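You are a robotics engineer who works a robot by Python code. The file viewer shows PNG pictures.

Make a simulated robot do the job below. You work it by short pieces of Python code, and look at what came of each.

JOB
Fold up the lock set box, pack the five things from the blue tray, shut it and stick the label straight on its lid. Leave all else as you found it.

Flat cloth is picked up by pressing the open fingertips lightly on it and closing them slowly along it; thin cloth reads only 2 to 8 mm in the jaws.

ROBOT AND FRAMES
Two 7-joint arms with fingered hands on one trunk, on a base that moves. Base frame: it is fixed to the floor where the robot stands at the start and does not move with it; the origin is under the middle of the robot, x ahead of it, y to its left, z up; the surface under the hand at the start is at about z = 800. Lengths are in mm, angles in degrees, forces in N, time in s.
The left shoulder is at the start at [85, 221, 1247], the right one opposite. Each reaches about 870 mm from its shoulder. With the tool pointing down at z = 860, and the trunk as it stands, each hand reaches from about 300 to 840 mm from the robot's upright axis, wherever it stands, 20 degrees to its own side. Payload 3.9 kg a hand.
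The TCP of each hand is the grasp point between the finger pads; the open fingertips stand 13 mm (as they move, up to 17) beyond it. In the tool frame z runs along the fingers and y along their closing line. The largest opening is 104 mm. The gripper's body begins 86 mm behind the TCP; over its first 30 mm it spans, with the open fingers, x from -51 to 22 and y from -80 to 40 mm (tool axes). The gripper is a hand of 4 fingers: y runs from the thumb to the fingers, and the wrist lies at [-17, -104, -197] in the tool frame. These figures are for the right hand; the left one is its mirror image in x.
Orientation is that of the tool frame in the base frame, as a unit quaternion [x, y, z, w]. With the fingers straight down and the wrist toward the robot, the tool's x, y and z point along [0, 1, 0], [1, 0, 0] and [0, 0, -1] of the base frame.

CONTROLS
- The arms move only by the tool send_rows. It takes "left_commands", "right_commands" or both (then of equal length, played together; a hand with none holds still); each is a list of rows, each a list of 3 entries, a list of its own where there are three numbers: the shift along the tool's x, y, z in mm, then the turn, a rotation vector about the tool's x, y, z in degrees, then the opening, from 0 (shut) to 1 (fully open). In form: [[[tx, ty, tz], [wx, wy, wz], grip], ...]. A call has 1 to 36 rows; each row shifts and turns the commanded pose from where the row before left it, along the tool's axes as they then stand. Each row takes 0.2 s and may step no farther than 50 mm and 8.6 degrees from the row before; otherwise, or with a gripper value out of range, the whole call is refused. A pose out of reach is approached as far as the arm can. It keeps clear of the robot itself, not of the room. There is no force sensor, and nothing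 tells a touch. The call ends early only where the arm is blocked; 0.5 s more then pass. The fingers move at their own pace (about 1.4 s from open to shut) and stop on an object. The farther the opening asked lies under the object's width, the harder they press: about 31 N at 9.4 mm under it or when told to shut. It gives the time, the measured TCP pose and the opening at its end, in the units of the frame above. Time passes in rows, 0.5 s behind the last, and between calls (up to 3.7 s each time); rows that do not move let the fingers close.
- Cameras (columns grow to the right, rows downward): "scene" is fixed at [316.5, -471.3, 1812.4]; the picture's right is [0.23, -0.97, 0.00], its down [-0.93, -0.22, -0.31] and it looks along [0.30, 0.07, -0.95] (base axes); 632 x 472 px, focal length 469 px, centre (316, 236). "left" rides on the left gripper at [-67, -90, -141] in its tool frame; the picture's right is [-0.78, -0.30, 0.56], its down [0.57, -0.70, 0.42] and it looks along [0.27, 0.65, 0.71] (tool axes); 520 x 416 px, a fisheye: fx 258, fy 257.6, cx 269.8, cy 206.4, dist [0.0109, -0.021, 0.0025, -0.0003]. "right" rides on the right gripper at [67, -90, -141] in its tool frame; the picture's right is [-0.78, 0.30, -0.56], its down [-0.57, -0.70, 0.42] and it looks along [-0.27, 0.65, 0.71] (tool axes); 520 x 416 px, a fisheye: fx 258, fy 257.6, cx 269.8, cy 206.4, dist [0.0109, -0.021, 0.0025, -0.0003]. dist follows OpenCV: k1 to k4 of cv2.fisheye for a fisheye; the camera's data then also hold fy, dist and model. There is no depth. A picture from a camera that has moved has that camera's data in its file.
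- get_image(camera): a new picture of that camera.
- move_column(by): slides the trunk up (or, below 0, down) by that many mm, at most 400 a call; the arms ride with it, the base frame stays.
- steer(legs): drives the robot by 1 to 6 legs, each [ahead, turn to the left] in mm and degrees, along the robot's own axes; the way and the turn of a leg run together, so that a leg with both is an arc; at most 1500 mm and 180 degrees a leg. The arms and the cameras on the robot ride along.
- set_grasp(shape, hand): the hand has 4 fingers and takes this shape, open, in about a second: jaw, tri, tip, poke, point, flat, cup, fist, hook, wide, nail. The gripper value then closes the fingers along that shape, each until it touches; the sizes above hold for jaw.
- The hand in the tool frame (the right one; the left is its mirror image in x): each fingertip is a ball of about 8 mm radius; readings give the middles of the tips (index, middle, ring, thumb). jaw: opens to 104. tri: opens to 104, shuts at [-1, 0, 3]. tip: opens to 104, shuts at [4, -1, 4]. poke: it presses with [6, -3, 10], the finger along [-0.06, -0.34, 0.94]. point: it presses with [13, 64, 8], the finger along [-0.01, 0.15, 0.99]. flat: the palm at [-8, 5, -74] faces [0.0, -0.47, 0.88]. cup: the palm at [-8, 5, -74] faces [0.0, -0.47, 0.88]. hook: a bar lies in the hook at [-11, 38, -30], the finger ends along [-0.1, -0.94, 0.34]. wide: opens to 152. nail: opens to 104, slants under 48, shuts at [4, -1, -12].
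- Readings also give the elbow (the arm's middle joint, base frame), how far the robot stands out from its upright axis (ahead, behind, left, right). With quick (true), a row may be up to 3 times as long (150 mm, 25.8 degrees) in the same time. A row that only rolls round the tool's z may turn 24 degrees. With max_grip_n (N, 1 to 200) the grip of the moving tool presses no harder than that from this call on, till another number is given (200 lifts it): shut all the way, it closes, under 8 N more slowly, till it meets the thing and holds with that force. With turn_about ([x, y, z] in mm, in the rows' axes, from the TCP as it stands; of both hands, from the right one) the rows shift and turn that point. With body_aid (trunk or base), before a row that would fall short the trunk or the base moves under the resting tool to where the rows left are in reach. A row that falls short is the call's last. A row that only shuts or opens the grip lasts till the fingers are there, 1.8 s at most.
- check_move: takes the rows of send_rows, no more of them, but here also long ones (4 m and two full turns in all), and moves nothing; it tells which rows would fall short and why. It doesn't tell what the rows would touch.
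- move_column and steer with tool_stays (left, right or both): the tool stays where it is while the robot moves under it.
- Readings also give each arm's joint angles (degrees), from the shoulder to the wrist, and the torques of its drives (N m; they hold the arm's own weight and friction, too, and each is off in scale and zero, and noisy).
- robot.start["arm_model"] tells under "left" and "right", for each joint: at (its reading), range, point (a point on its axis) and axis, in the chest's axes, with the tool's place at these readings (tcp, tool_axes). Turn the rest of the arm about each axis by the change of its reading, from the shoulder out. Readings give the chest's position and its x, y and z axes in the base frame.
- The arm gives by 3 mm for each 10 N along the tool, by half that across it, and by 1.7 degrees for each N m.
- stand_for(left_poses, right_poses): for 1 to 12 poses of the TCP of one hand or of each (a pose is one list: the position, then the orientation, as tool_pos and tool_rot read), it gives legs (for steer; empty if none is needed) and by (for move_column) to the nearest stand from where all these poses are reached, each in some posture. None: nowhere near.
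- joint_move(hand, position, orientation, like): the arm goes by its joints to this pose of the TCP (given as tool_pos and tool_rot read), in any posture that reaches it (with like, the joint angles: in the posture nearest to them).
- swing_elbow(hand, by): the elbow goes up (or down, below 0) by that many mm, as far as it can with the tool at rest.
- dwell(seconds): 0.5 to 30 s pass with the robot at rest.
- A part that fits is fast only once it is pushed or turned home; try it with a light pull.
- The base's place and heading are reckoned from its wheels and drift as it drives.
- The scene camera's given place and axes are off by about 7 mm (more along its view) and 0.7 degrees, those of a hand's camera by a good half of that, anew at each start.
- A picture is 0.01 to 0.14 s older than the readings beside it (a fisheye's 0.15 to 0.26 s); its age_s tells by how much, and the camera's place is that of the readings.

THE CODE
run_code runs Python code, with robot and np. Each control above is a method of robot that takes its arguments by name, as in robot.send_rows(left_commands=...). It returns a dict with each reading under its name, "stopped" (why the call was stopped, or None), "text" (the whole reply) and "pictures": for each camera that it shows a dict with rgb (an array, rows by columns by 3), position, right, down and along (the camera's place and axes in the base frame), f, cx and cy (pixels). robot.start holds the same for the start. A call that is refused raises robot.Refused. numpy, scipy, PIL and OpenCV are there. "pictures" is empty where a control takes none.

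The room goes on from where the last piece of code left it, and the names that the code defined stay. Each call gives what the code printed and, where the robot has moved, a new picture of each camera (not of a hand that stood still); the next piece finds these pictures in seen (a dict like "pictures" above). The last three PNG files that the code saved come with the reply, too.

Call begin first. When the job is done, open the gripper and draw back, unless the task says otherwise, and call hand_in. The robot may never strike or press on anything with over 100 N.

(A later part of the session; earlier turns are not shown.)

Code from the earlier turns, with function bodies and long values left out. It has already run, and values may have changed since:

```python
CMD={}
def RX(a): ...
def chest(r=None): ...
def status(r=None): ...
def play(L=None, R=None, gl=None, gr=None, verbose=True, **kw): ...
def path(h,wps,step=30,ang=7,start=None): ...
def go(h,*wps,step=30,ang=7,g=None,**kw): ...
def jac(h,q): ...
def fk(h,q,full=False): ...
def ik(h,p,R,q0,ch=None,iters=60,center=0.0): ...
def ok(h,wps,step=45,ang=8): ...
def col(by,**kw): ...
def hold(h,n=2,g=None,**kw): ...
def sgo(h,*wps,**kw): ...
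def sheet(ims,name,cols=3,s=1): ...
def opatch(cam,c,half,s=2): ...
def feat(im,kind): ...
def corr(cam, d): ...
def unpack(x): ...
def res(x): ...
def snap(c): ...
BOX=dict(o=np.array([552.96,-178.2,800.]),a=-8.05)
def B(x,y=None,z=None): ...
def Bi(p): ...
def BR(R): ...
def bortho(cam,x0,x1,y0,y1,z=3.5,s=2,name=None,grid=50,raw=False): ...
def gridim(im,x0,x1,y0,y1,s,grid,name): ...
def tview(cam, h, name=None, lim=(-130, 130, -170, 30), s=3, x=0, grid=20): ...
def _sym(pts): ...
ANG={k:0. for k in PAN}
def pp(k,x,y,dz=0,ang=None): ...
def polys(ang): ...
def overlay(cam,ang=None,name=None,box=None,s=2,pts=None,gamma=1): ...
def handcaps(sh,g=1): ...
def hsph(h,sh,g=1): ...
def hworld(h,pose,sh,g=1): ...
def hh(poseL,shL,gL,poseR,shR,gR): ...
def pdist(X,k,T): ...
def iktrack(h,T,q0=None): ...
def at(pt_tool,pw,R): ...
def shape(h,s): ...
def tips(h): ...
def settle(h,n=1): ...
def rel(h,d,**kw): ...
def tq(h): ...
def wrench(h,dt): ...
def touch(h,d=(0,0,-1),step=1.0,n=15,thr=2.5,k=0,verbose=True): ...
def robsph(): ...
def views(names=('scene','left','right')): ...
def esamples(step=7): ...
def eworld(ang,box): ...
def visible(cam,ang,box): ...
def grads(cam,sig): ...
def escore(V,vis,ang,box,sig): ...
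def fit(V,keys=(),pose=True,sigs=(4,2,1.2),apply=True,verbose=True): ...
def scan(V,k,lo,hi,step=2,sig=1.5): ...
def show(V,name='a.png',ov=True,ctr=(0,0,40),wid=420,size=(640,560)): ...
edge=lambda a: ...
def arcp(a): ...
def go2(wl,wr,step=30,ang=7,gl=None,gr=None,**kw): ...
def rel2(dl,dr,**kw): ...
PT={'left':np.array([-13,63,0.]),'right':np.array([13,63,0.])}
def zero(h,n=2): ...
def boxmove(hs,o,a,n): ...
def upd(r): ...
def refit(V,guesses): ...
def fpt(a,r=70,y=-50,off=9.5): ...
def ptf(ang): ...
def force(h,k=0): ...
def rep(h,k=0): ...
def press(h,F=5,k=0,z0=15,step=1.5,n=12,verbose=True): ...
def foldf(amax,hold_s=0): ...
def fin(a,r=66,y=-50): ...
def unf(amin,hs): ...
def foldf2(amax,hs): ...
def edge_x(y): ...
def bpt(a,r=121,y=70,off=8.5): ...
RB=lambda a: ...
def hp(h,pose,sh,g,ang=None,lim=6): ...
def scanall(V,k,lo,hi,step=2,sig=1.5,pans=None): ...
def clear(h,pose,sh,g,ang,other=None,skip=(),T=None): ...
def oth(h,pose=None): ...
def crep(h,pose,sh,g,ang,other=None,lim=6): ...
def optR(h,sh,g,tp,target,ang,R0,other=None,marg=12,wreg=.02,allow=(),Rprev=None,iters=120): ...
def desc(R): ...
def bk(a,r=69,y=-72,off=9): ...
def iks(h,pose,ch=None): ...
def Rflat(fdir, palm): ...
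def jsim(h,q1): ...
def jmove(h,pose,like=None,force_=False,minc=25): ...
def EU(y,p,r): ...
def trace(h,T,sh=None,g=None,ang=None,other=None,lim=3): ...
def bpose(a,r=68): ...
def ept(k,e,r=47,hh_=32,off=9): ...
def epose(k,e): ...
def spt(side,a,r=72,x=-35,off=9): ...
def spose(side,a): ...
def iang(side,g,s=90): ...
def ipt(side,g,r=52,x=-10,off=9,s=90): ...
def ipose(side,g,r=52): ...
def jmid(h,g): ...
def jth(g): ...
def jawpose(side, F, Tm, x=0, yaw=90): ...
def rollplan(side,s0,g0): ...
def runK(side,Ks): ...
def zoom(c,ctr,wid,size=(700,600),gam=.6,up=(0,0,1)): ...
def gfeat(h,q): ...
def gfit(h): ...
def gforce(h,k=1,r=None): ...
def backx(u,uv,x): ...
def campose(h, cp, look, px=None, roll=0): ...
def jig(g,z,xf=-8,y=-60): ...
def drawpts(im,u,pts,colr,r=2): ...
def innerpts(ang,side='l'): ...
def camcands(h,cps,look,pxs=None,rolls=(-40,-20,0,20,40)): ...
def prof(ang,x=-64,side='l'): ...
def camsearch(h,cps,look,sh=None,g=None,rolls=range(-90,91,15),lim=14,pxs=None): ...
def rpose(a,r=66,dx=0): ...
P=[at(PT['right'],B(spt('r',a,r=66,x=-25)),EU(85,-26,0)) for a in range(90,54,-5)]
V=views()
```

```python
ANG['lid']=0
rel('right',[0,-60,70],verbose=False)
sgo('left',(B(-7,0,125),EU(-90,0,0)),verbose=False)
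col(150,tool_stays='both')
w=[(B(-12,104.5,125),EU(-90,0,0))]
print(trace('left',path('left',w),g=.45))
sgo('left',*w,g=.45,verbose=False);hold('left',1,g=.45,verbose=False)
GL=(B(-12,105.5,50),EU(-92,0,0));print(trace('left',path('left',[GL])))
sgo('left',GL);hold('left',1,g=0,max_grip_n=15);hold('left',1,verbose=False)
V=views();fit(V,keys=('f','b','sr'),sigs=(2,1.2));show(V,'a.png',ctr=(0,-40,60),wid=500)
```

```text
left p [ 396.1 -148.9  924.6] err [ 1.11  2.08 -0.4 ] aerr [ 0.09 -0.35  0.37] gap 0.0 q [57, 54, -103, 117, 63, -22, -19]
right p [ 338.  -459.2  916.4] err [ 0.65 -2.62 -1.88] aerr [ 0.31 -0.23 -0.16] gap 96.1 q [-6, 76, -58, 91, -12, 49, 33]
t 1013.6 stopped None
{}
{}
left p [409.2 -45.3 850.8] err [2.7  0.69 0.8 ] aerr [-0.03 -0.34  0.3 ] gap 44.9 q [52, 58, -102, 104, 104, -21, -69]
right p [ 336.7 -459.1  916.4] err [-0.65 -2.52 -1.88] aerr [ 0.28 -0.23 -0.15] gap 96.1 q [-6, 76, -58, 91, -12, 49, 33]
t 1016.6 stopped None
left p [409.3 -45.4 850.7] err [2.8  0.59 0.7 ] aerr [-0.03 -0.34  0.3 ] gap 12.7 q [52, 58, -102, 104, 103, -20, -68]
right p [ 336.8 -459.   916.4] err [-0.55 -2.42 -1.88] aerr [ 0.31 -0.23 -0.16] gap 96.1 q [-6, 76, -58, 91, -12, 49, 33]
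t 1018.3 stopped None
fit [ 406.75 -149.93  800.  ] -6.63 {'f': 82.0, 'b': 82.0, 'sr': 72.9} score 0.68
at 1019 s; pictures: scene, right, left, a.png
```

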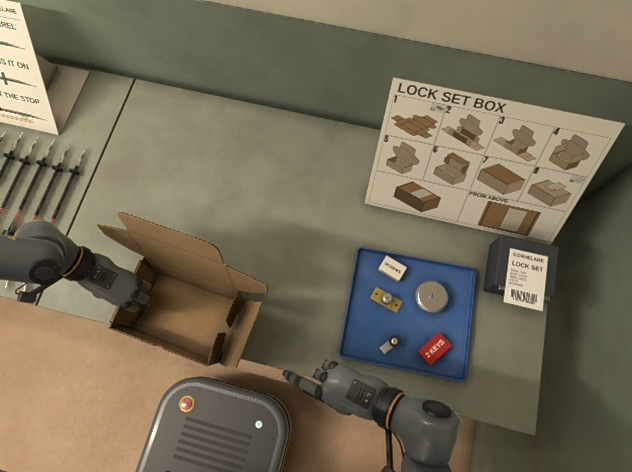

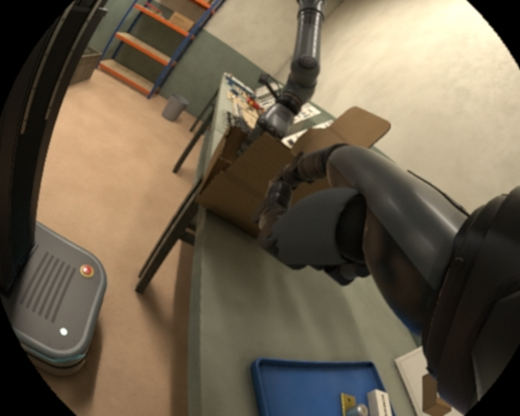

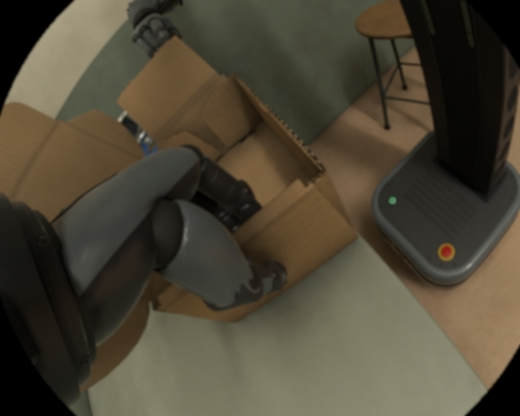

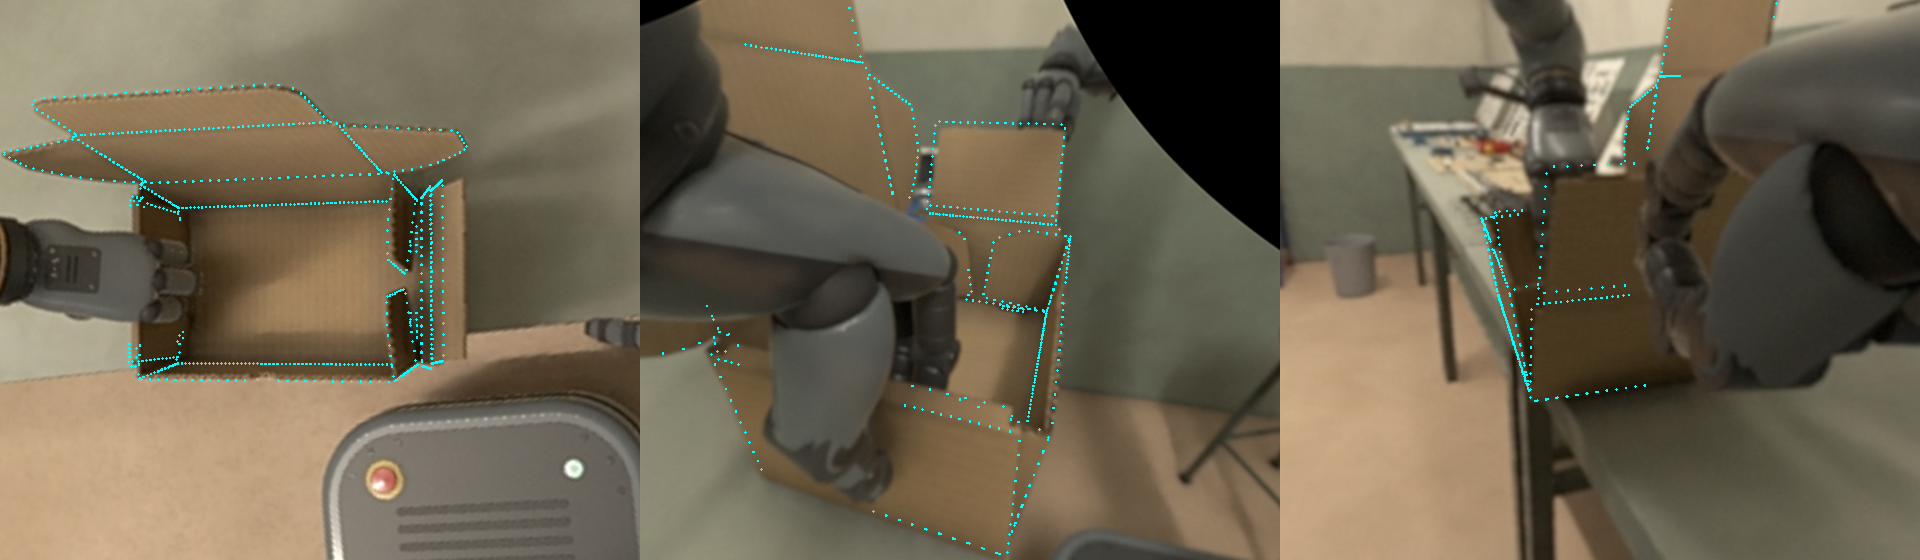

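```python
T=boxmove(['left'],[445,-165,800],-1.5,8)['left'];print(iktrack('left',T))
play(L=T,verbose=False);hold('left',1,verbose=False)
hold('left',1,g=.4,verbose=False)
BOX['o']=np.array([444.,-165,800]);BOX['a']=-2
V=views();ANG['sr']=66;scanall(V,'sr',55,80,step=1,pans=['sr','pr','ir']);fit(V,keys=('f','b','sr'),sigs=(3,2,1.2));show(V,'a.png',ctr=(0,-40,60),wid=500)
```

```text
(np.float64(0.0), 41, [43, 56, -89, 101, 94, -26, -60], array([ 304.,  239., 1291.]))
scan sr [(0.64, 74), (0.63, 73), (0.63, 75), (0.62, 76)]
fit [ 446.1 -163.9  800. ] -0.69 {'f': 82.9, 'b': 81.9, 'sr': 71.3} score 0.7
at 1023 s; pictures: scene, left, a.png
```

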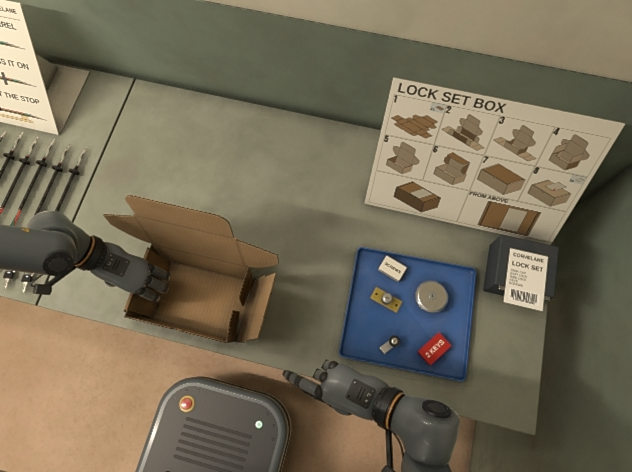

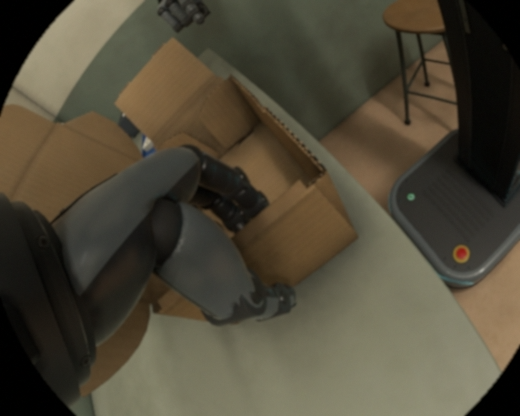

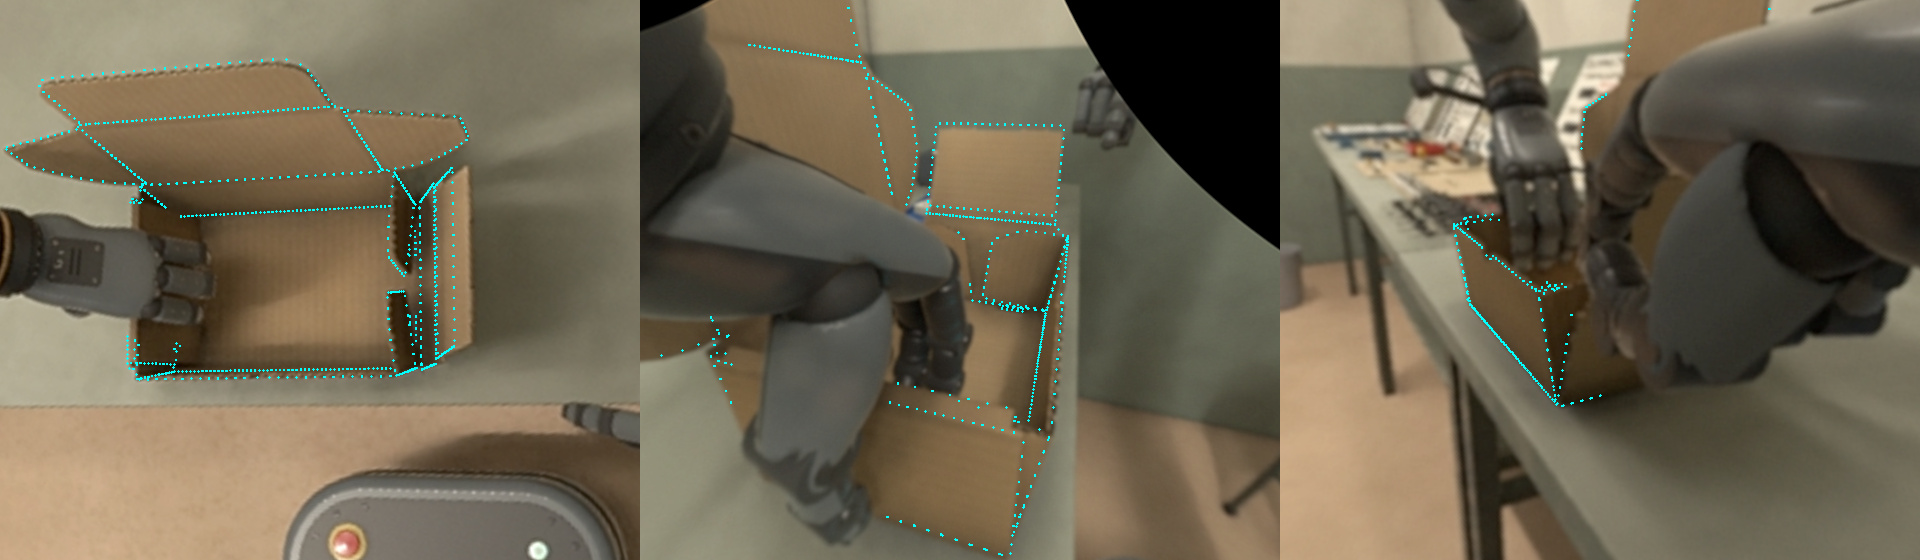

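```python
ANG['pr']=-5;fit(V,keys=('sr','pr'),pose=False,sigs=(3,2,1.2))
def jigL(g,z,xf=-8,y=45): return at(jmid('left',g),B(xf,y,z),EU(0,5,0))
w=[(B(-12,105,130),EU(-92,0,0)),(B(-35,70,140),EU(-45,3,0)),jigL(.95,125)]
T=path('left',w);print(trace('left',T,g=.4),iktrack('left',T),ok('left',w))
print(iktrack('left',T+path('left',[jigL(.95,20)],start=w[-1])))
for g in(.95,.65,.6): print(crep('left',jigL(g,9),'jaw',g,dict(ANG,f=90),None,lim=10))
```

```text
fit [ 446.1 -163.9  800. ] -0.69 {'sr': 72.6, 'pr': -9.2} score 0.71
{} (np.float64(0.0), 19, [-4, 34, -65, 120, -20, -75, 73], array([ 116.,  184., 1158.])) every row is in reach
left fingertips at the last pose, as now bent (base frame): [[411.0, -137.0, 927.0], [410.0, -117.0, 928.0], [411.0, -96.0, 931.0], [352.0, -127.0, 933.0]]
(np.float64(0.0), 19, [-4, 30, -66, 98, -25, -60, 80], array([ 115.,  162., 1146.]))
['index-base:-1', 'middle-base:-2', 'ring-base:2', 'index-table:2', 'middle-table:1', 'ring-table:5']
['index-base:-2', 'middle-base:-2', 'ring-base:1', 'thumb-f:3', 'index-table:1', 'middle-table:1', 'ring-table:5', 'thumb-table:10']
['index-base:-2', 'middle-base:-2', 'ring-base:1', 'thumb-f:-0', 'index-table:1', 'middle-table:1', 'ring-table:5', 'thumb-table:9']
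at 1023 s; pictures: scene
```

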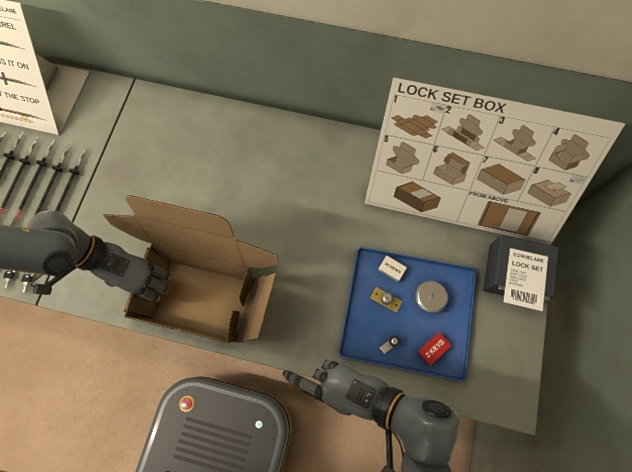

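```python
go('left',*w,verbose=False);hold('left',1,g=.95,verbose=False)
go('left',jigL(.95,22));press('left',F=6,k=1,z0=15)
z=Bi(CMD['left'][0]+CMD['left'][1].apply(jmid('left',.95)))[2];print('z',z)
gs=[.9,.85,.8,.75,.7,.66]
play(L=[jigL(g,z) for g in gs],gl=gs,max_grip_n=15);hold('left',1,verbose=False)
print(tips('left').round(1),gforce('left',1).round(1))
V=views();ANG['f']=88;scanall(V,'f',78,96,step=1,pans=['f','efr']);fit(V,keys=('f','b','sr'),sigs=(2,1.2));show(V,'a.png',ctr=(0,-40,60),wid=500)
```

```text
left p [ 381.7 -127.9  828.3] err [ 0.47  1.22 -2.73] aerr [ 0.05 -0.22 -0.04] gap 93.2 q [-1, 32, -70, 99, -24, -61, 84]
right p [ 336.8 -459.1  916.4] err [-0.55 -2.52 -1.88] aerr [ 0.28 -0.23 -0.15] gap 96.1 q [-6, 76, -58, 91, -12, 49, 33]
t 1033.0 stopped None
l [-65.28  34.    17.78] e [1.87 0.14 2.52] tip [-7.74 45.85 12.87] [11.5, 56.1, 3.5] F [-1.94  1.09  6.3 ]
z 8.752825401870496
left p [ 397.1 -128.1  819. ] err [0.56 1.2  2.56] aerr [-0.03 -0.95  0.12] gap 89.8 q [2, 30, -70, 95, -23, -59, 85]
right p [ 336.3 -458.6  917.2] err [-1.05 -2.02 -1.08] aerr [ 0.41 -0.27 -0.05] gap 96.1 q [-6, 76, -58, 91, -12, 49, 33]
t 1037.6 stopped None
[[ -2.8  22.6  12.1]
 [ -0.2  44.4  13. ]
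 [ -2.3  68.5  15.7]
 [-91.5  33.4  18.6]] [-8.1  0.4 10.4]
scan f [(0.73, 92), (0.73, 91), (0.7, 93), (0.69, 94)]
fit [ 449.2 -165.   800. ] -1.17 {'f': 89.2, 'b': 82.0, 'sr': 72.9} score 0.69
at 1038 s; pictures: scene, left, a.png
```

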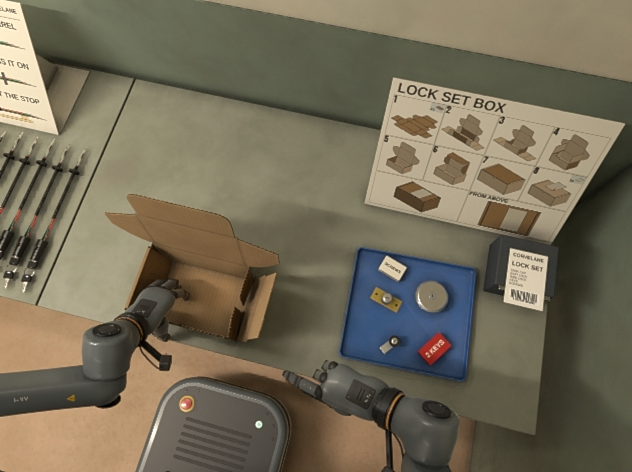

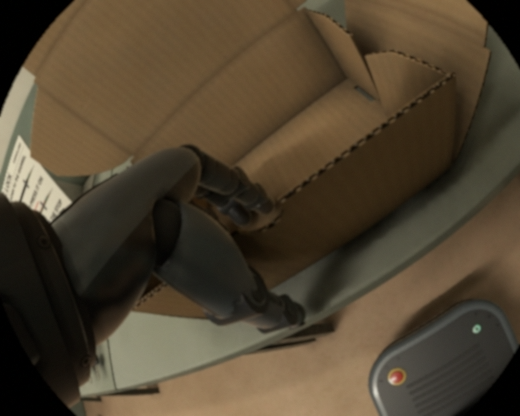

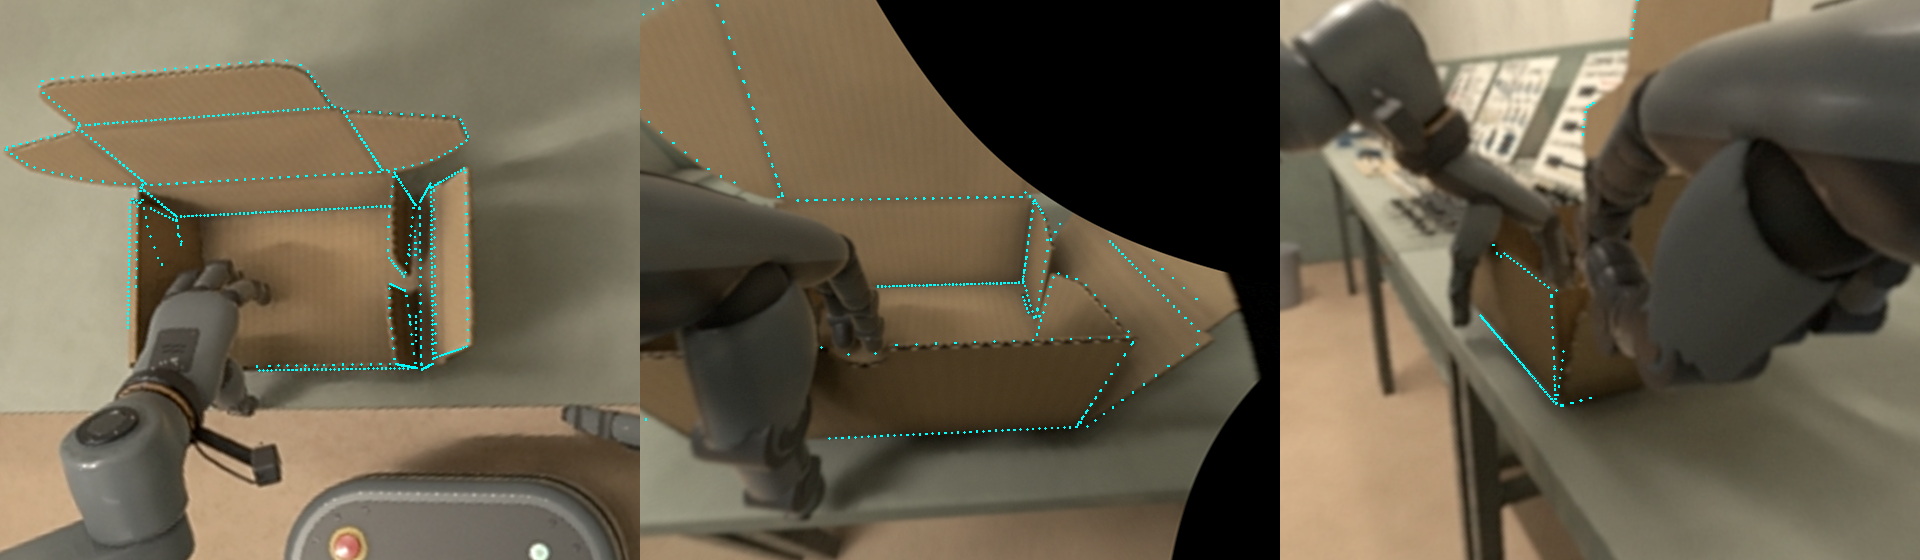

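```python
rel('left',[0,0,-1.5],verbose=False)
def ipose2(s,g,r=52): return at(PT['right'],B(ipt('r',g,r=r,s=s)),EU(85,np.interp(g,[0,50,110],[-26,-15,8]),0))
SG=[(60,-9),(66,-9),(73,-9),(78,-5),(84,-1),(90,4)]+[(90,g) for g in range(10,56,5)]
T=[ipose2(*x) for x in SG];angs=[iang('r',g,max(s,73)) for s,g in SG]
w=[(T[0][0]+[0,-30,0],T[0][1]),T[0]];T0=path('right',w)
print(trace('right',T0),trace('right',T,ang=angs),iktrack('right',T0+T))
full=[ipose2(90,g) for g in range(60,111,5)];print(trace('right',full,ang=[iang('r',g) for g in range(60,111,5)]),iktrack('right',T0+T+full))
```

```text
{} {'index-ir': (-1, 5)} (np.float64(0.0), 54, [30, 60, -78, 90, -42, 29, 73], array([ 234., -631., 1278.]))
{'index-ir': (-1, 0)} (np.float64(0.0), 43, [58, 52, -104, 88, -72, 21, 121], array([ 333., -581., 1326.]))
at 1039 s; pictures: scene, left
```

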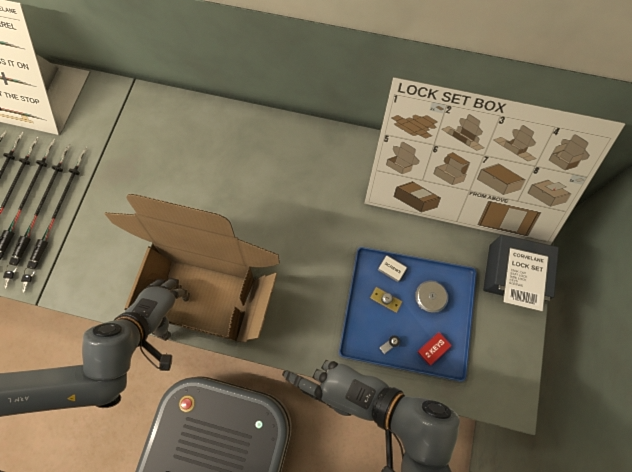

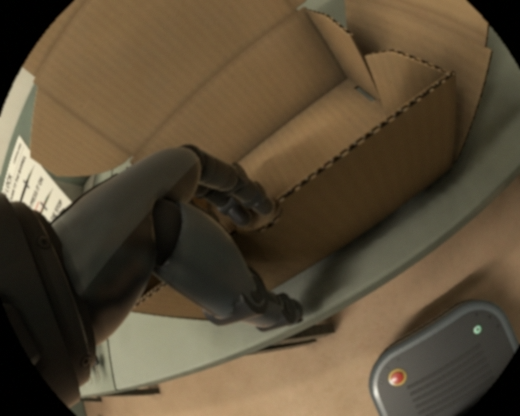

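```python
sgo('right',*w,verbose=False)
play(R=T)
print(tips('right')[0],ipt('r',55),gforce('right',0).round(1),gforce('left',1).round(1))
V=views();ANG.update(sr=89,pr=27,ir=27);fit(V,keys=('f','b','sr','ir'),sigs=(3,2,1.2));show(V,'a.png',ctr=(0,-80,80),wid=300)
```

```text
left p [ 400.5 -129.2  817.9] err [3.96 0.1  2.96] aerr [-0.19 -0.95  0.13] gap 57.5 q [2, 30, -69, 94, -23, -59, 85]
right p [ 444.1 -297.2  917.2] err [-0.06 -2.84  1.97] aerr [ 0.48 -0.1  -0.18] gap 0.1 q [31, 61, -80, 90, -38, 29, 71]
t 1044.4 stopped None
[ -9.64 -70.29 132.65] [-10.   -67.17 129.49] [ 0.2 -2.4  2.2] [-4.   0.5  9.4]
fit [ 449.75 -165.82  800.  ] -1.01 {'f': 87.5, 'b': 82.4, 'sr': 91.5, 'ir': 21.5} score 0.68
at 1044 s; pictures: scene, right, left, a.png
```

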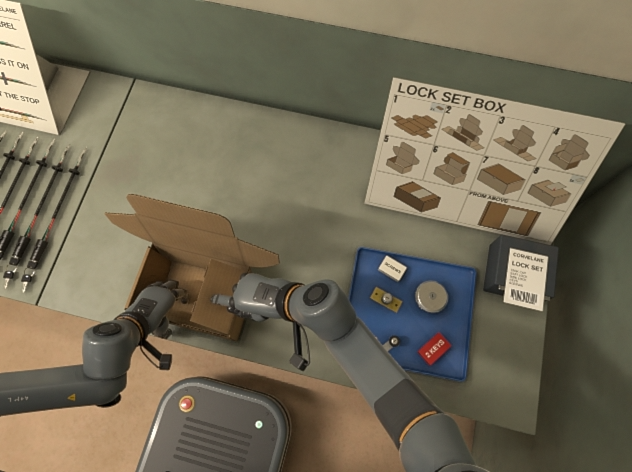

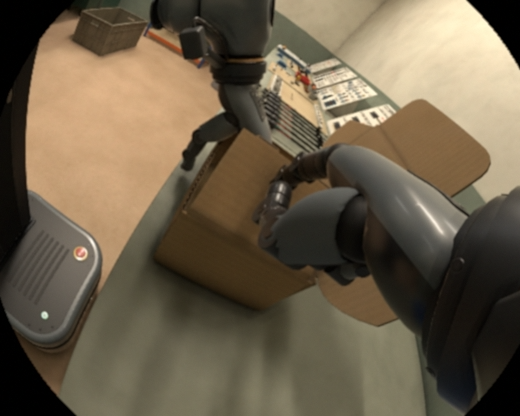

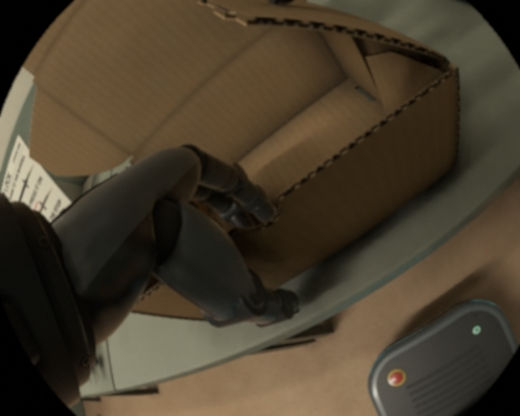

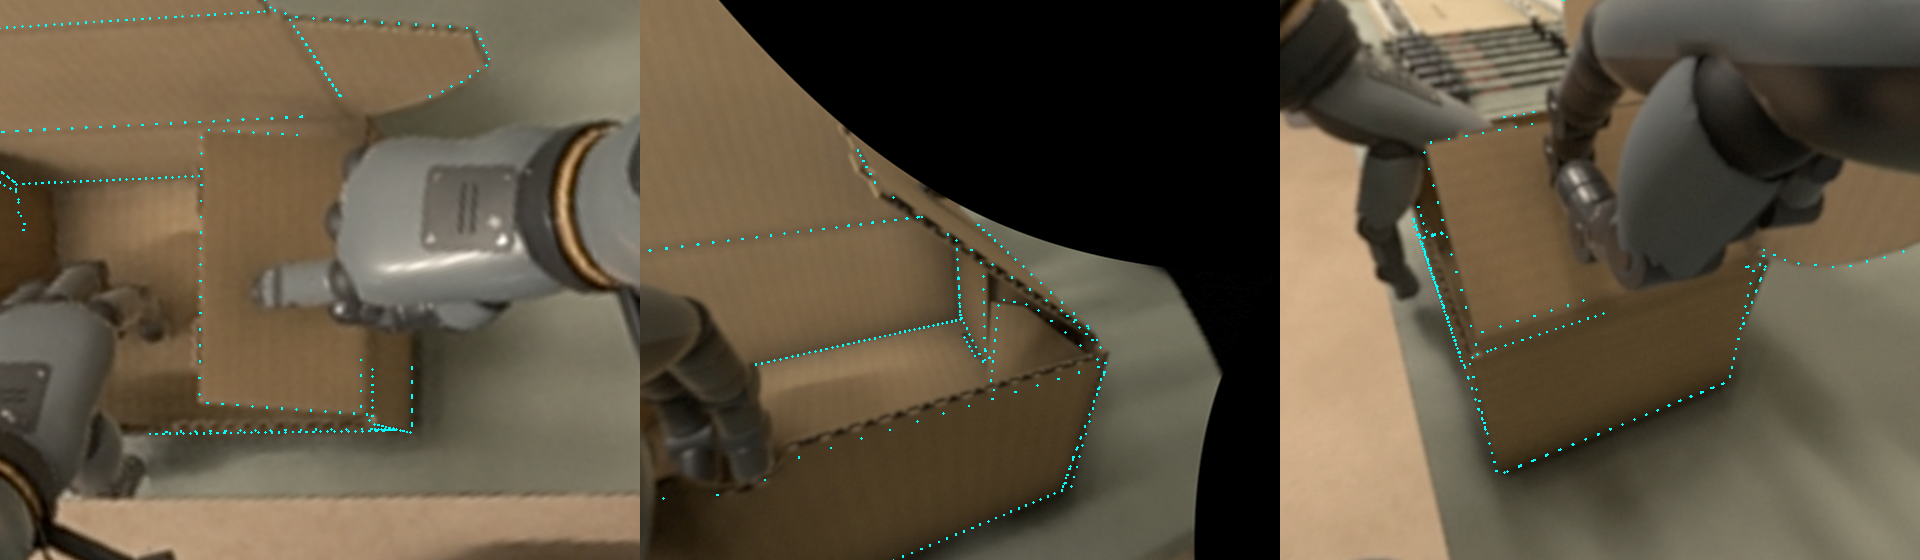

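```python
print(tips('left').round(1))
play(R=[ipose2(90,g) for g in range(60,111,5)])
print(tips('right')[0],ipt('r',110),gforce('right',0).round(1),gforce('left',1).round(1))
V=views();ANG.update(f=90,sr=90,pr=52,ir=52);fit(V,keys=('f','b','sr','ir'),sigs=(3,2,1.2));show(V,'a.png',ctr=(0,-80,80),wid=300)
sheet([zoom(V[1],(-62,-103,84),70,(640,560)),zoom(V[2],(-62,-103,84),70,(640,560))],'b.png')
```

```text
[[-12.1  25.7  11.6]
 [-11.1  46.8  11.6]
 [-18.7  67.7  14.7]
 [-84.9  34.5  16.7]]
left p [ 398.3 -129.   818.6] err [1.76 0.3  3.66] aerr [-0.04 -0.78 -0.04] gap 68.7 q [2, 30, -70, 94, -23, -59, 85]
right p [ 445.3 -282.1  889.7] err [ 0.03 -3.25  0.47] aerr [ 0.2   0.14 -0.09] gap 0.1 q [64, 51, -114, 88, -59, 16, 113]
t 1047.1 stopped None
[ -9.47 -53.5   80.82] [-10.   -49.8   80.46] [-0.1  0.7  0.9] [-7.5  0.5 11.1]
fit [ 449.1  -165.25  800.  ] -0.63 {'f': 87.7, 'b': 82.4, 'sr': 91.1, 'ir': 51.3} score 0.65
at 1047 s; pictures: scene, right, left, a.png, b.png
```

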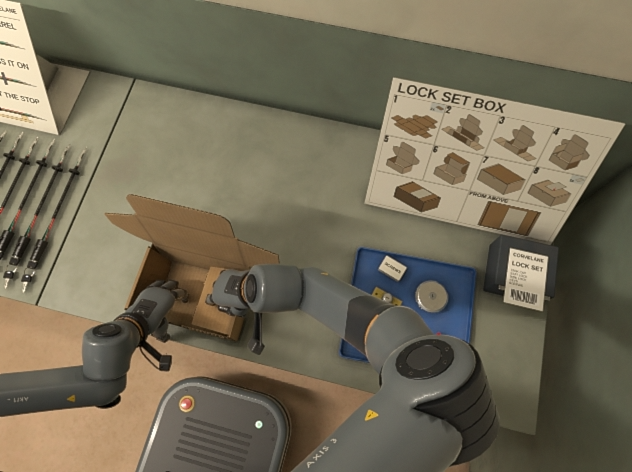

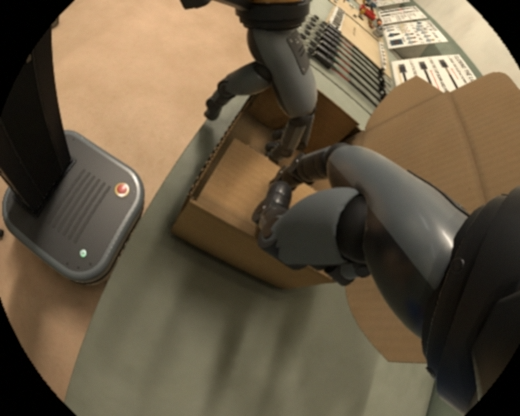

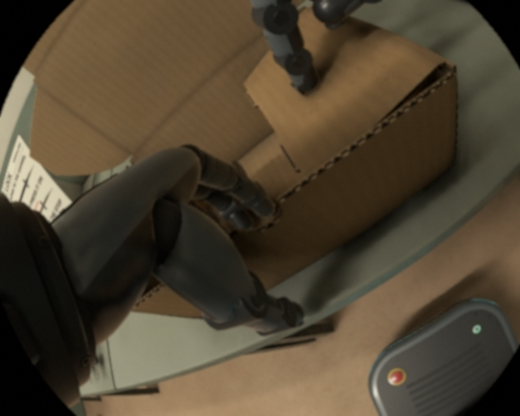

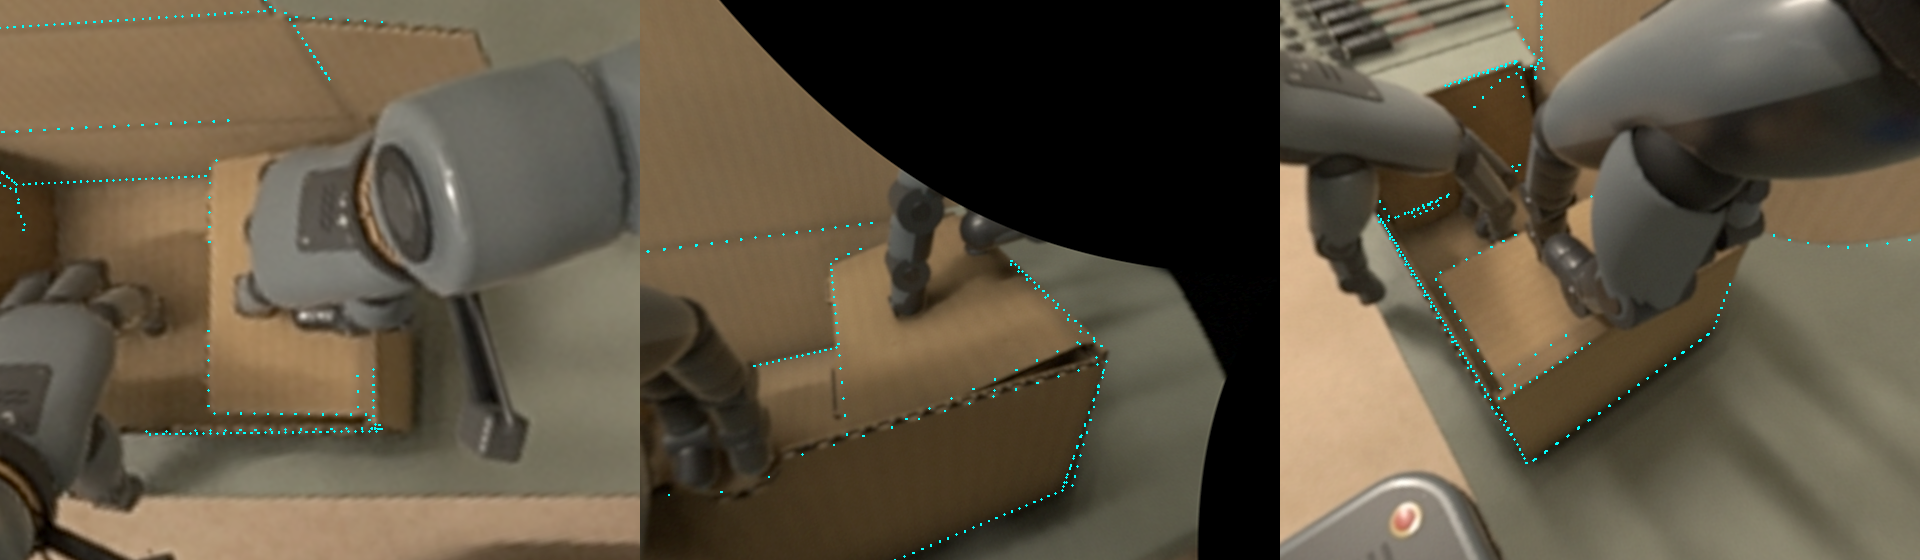

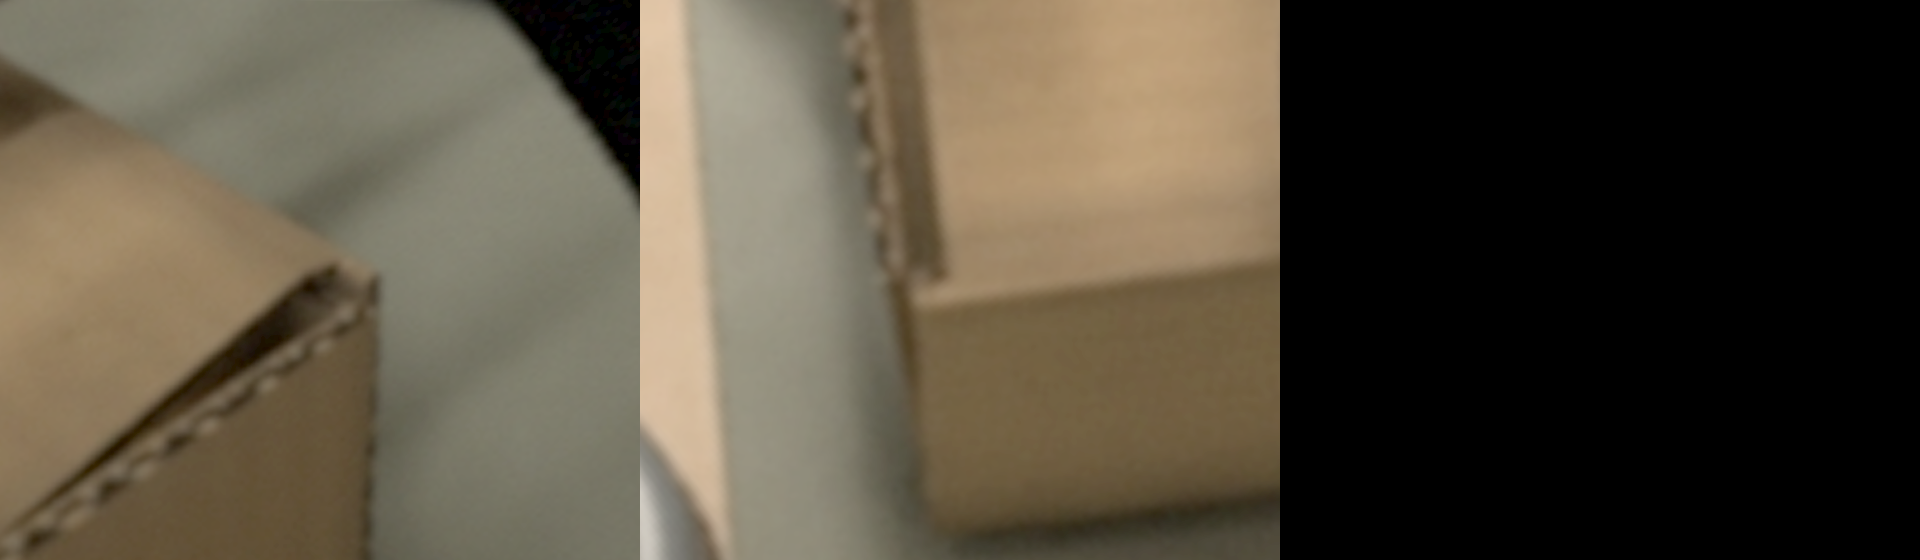

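```python
upd(robot.dwell(seconds=20))
T=[ipose2(s,g) for s,g in ((90,100),(88,92),(85,85),(81,78),(76,72),(72,64),(68,55))]
play(R=T,verbose=False);rel('right',[0,-40,15])
V=views();ANG.update(sr=76,pr=40,ir=40);fit(V,keys=('sr','ir'),pose=False,sigs=(5,3,2,1.2));fit(V,keys=('f','b','sr','ir'),sigs=(2,1.2));show(V,'a.png',ctr=(0,-80,80),wid=300)
```

```text
left p [ 398.5 -129.2  818.5] err [1.96 0.1  3.56] aerr [-0.04 -0.78 -0.04] gap 67.5 q [2, 30, -70, 94, -23, -59, 85]
right p [ 444.8 -388.6  936.4] err [ 0.52 -3.2   0.04] aerr [ 0.36 -0.16 -0.16] gap 0.1 q [27, 71, -75, 90, -32, 39, 62]
t 1070.3 stopped None
fit [ 449.1  -165.25  800.  ] -0.63 {'sr': 72.4, 'ir': 40.0} score 0.66
fit [ 449.5  -164.75  800.  ] -1.03 {'f': 88.5, 'b': 83.0, 'sr': 72.3, 'ir': 40.0} score 0.67
at 1070 s; pictures: scene, right, a.png
```

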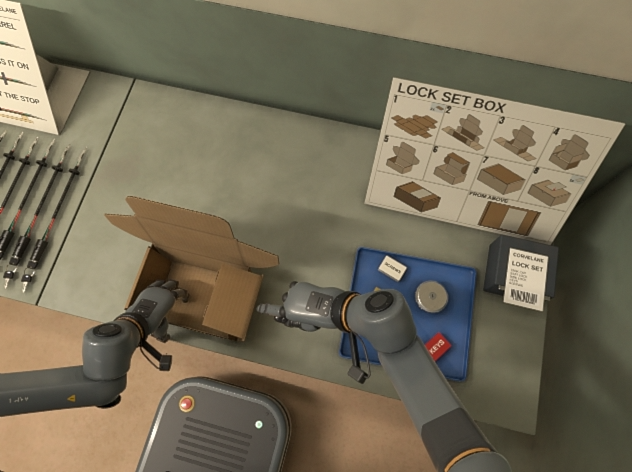

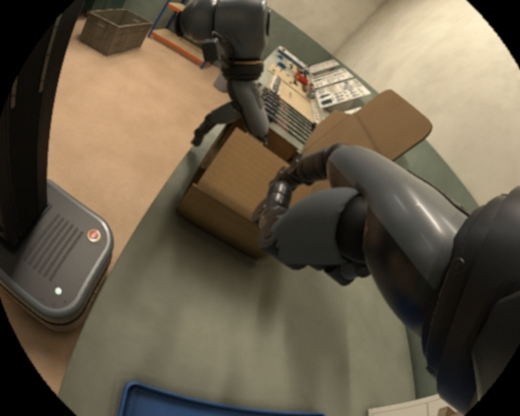

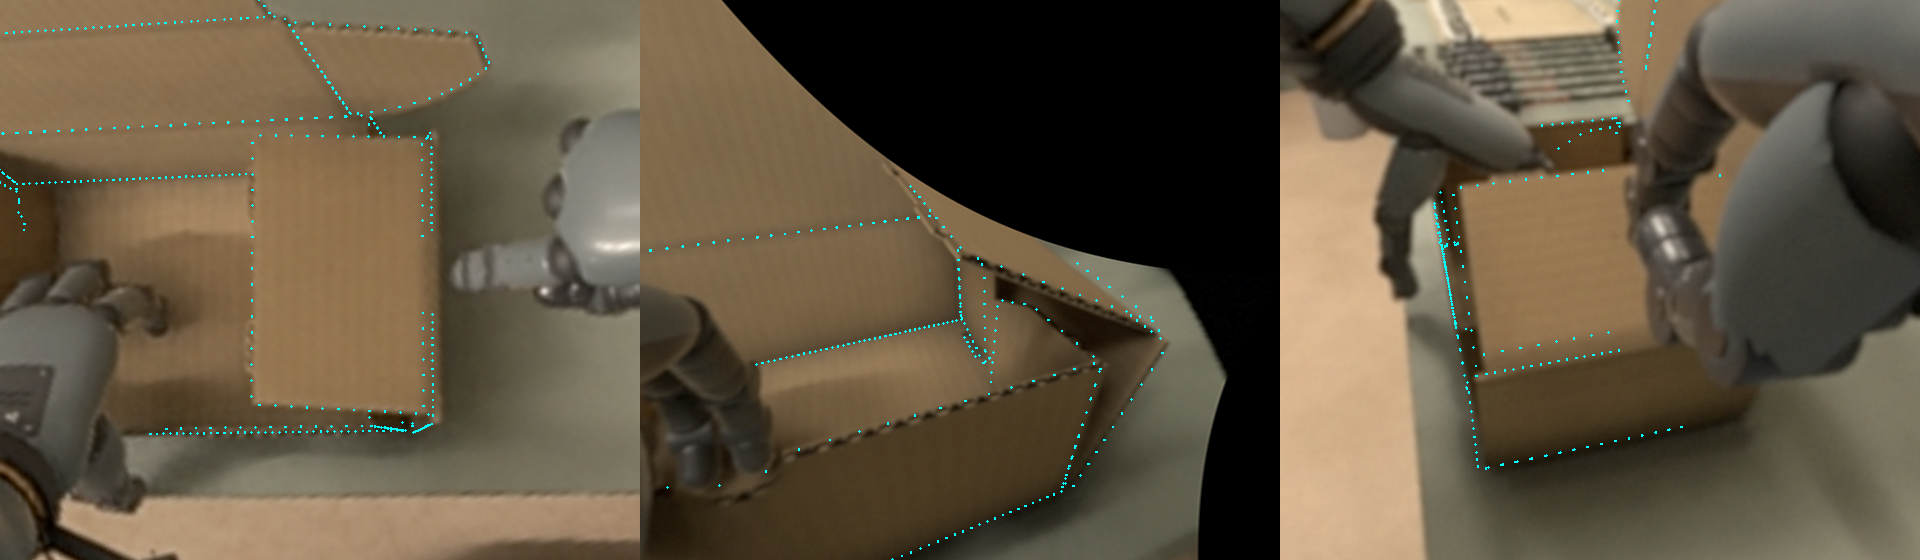

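```python
def wpush(x): return at(PT['right'],B(x,-140,138),EU(100,-26,0))
xc=pp('wr',205,-140,-9.5)
print(xc)
w=[at(PT['right'],B(40,-215,140),EU(92,-26,0)),at(PT['right'],B(xc[0]+15,-200,140),EU(100,-26,0)),wpush(xc[0]+15)]
T=path('right',w);print(trace('right',T),iktrack('right',T));print(ok('right',w))
print(crep('right',wpush(xc[0]-24),'point',1,dict(ANG,b=91,wr=8),None,lim=8))
```

```text
[  92.92 -140.    138.12]
{} (np.float64(55.3), 1, [54, 25, -142, 19, 38, 84, 36], array([ 343., -484., 1248.]))
right hand would fall short: row 4 (row 4: the arm is stretched; short by 19.0 mm and 2.0 degrees; another posture of the arm reaches the last pose; with body_aid the robot looks for a place from which the rows are in reach)
right fingertips at the last pose, as now bent (base frame): [[555.0, -309.0, 937.0], [592.0, -392.0, 957.0], [612.0, -394.0, 960.0], [555.0, -351.0, 947.0]]
['index-wr:1']
at 1070 s; pictures: scene
```

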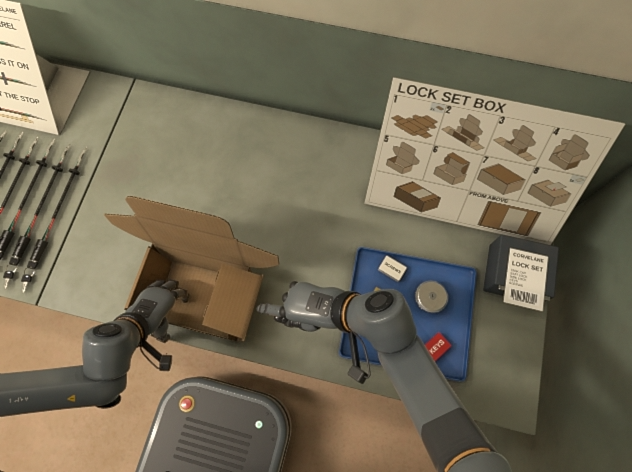

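```python
for yaw,pit in((80,-26),(75,-26),(80,-15),(70,-30)):
    f=lambda x,y=-153: at(PT['right'],B(x,y,158),EU(yaw,pit,0))
    xc=pp('wr',225,-153,-9.5)
    w=[f(40,-205),f(xc[0]+13,-200),f(xc[0]+13)]
    T=path('right',w);print(yaw,pit,xc.round(),trace('right',T),iktrack('right',T),ok('right',w)[:60],crep('right',f(xc[0]-26),'point',1,dict(ANG,b=91,wr=6),None,lim=8))
```

```text
80 -26 [  95. -153.  158.] {} (np.float64(0.0), 51, [32, 51, -71, 59, -20, 55, 55], array([ 256., -602., 1255.])) every row is in reach
right fingertips at the last pose, as  ['index-wr:0']
75 -26 [  95. -153.  158.] {} (np.float64(0.0), 58, [28, 54, -69, 66, -18, 48, 55], array([ 239., -614., 1256.])) every row is in reach
right fingertips at the last pose, as  ['index-wr:-1']
80 -15 [  95. -153.  158.] {} (np.float64(0.0), 57, [37, 57, -75, 68, -30, 46, 67], array([ 263., -619., 1286.])) every row is in reach
right fingertips at the last pose, as  ['index-wr:1']
70 -30 [  95. -153.  158.] {'index-wr': (3, 8)} (np.float64(0.0), 57, [23, 54, -65, 68, -13, 45, 51], array([ 219., -615., 1245.])) every row is in reach
right fingertips at the last pose, as  ['index-wr:-3']
at 1070 s; pictures: scene
```

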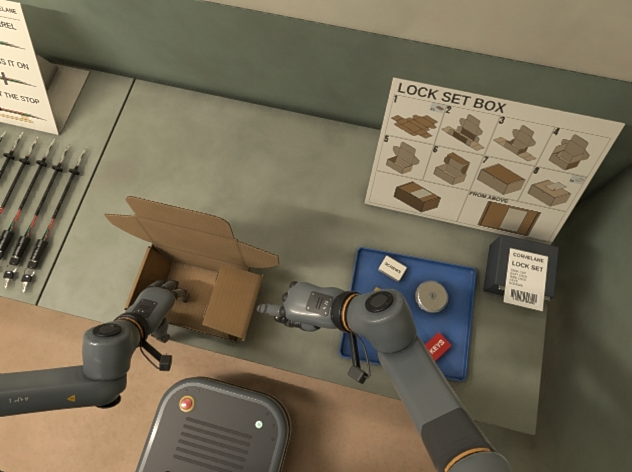

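```python
f=lambda x,y=-153: at(PT['right'],B(x,y,158),EU(80,-26,0))
go('right',f(40,-205),f(108,-200),f(108),verbose=False)
go('right',f(68),step=6)
V=views();ANG['b']=88;scanall(V,'b',80,96,step=1,pans=['b','lid','tuck','wl']);fit(V,keys=('b','lid','wr'),pose=False,sigs=(2,1.2));show(V,'a.png',ctr=(0,-40,100),wid=450)
```

```text
left p [ 398.6 -129.2  818.8] err [2.06 0.1  3.86] aerr [-0.04 -0.95 -0.04] gap 71.4 q [2, 30, -70, 95, -23, -59, 85]
right p [ 516.6 -379.3  930.5] err [-0.07 -2.29  0.12] aerr [ 0.25 -0.03 -0.16] gap 0.1 q [26, 57, -69, 70, -20, 50, 53]
t 1074.6 stopped None
scan b [(0.53, 93), (0.5, 92), (0.47, 94), (0.45, 96)]
fit [ 449.5  -164.75  800.  ] -1.03 {'b': 92.5, 'lid': 0.2, 'wr': -3.0} score 0.65
at 1075 s; pictures: scene, right, left, a.png
```

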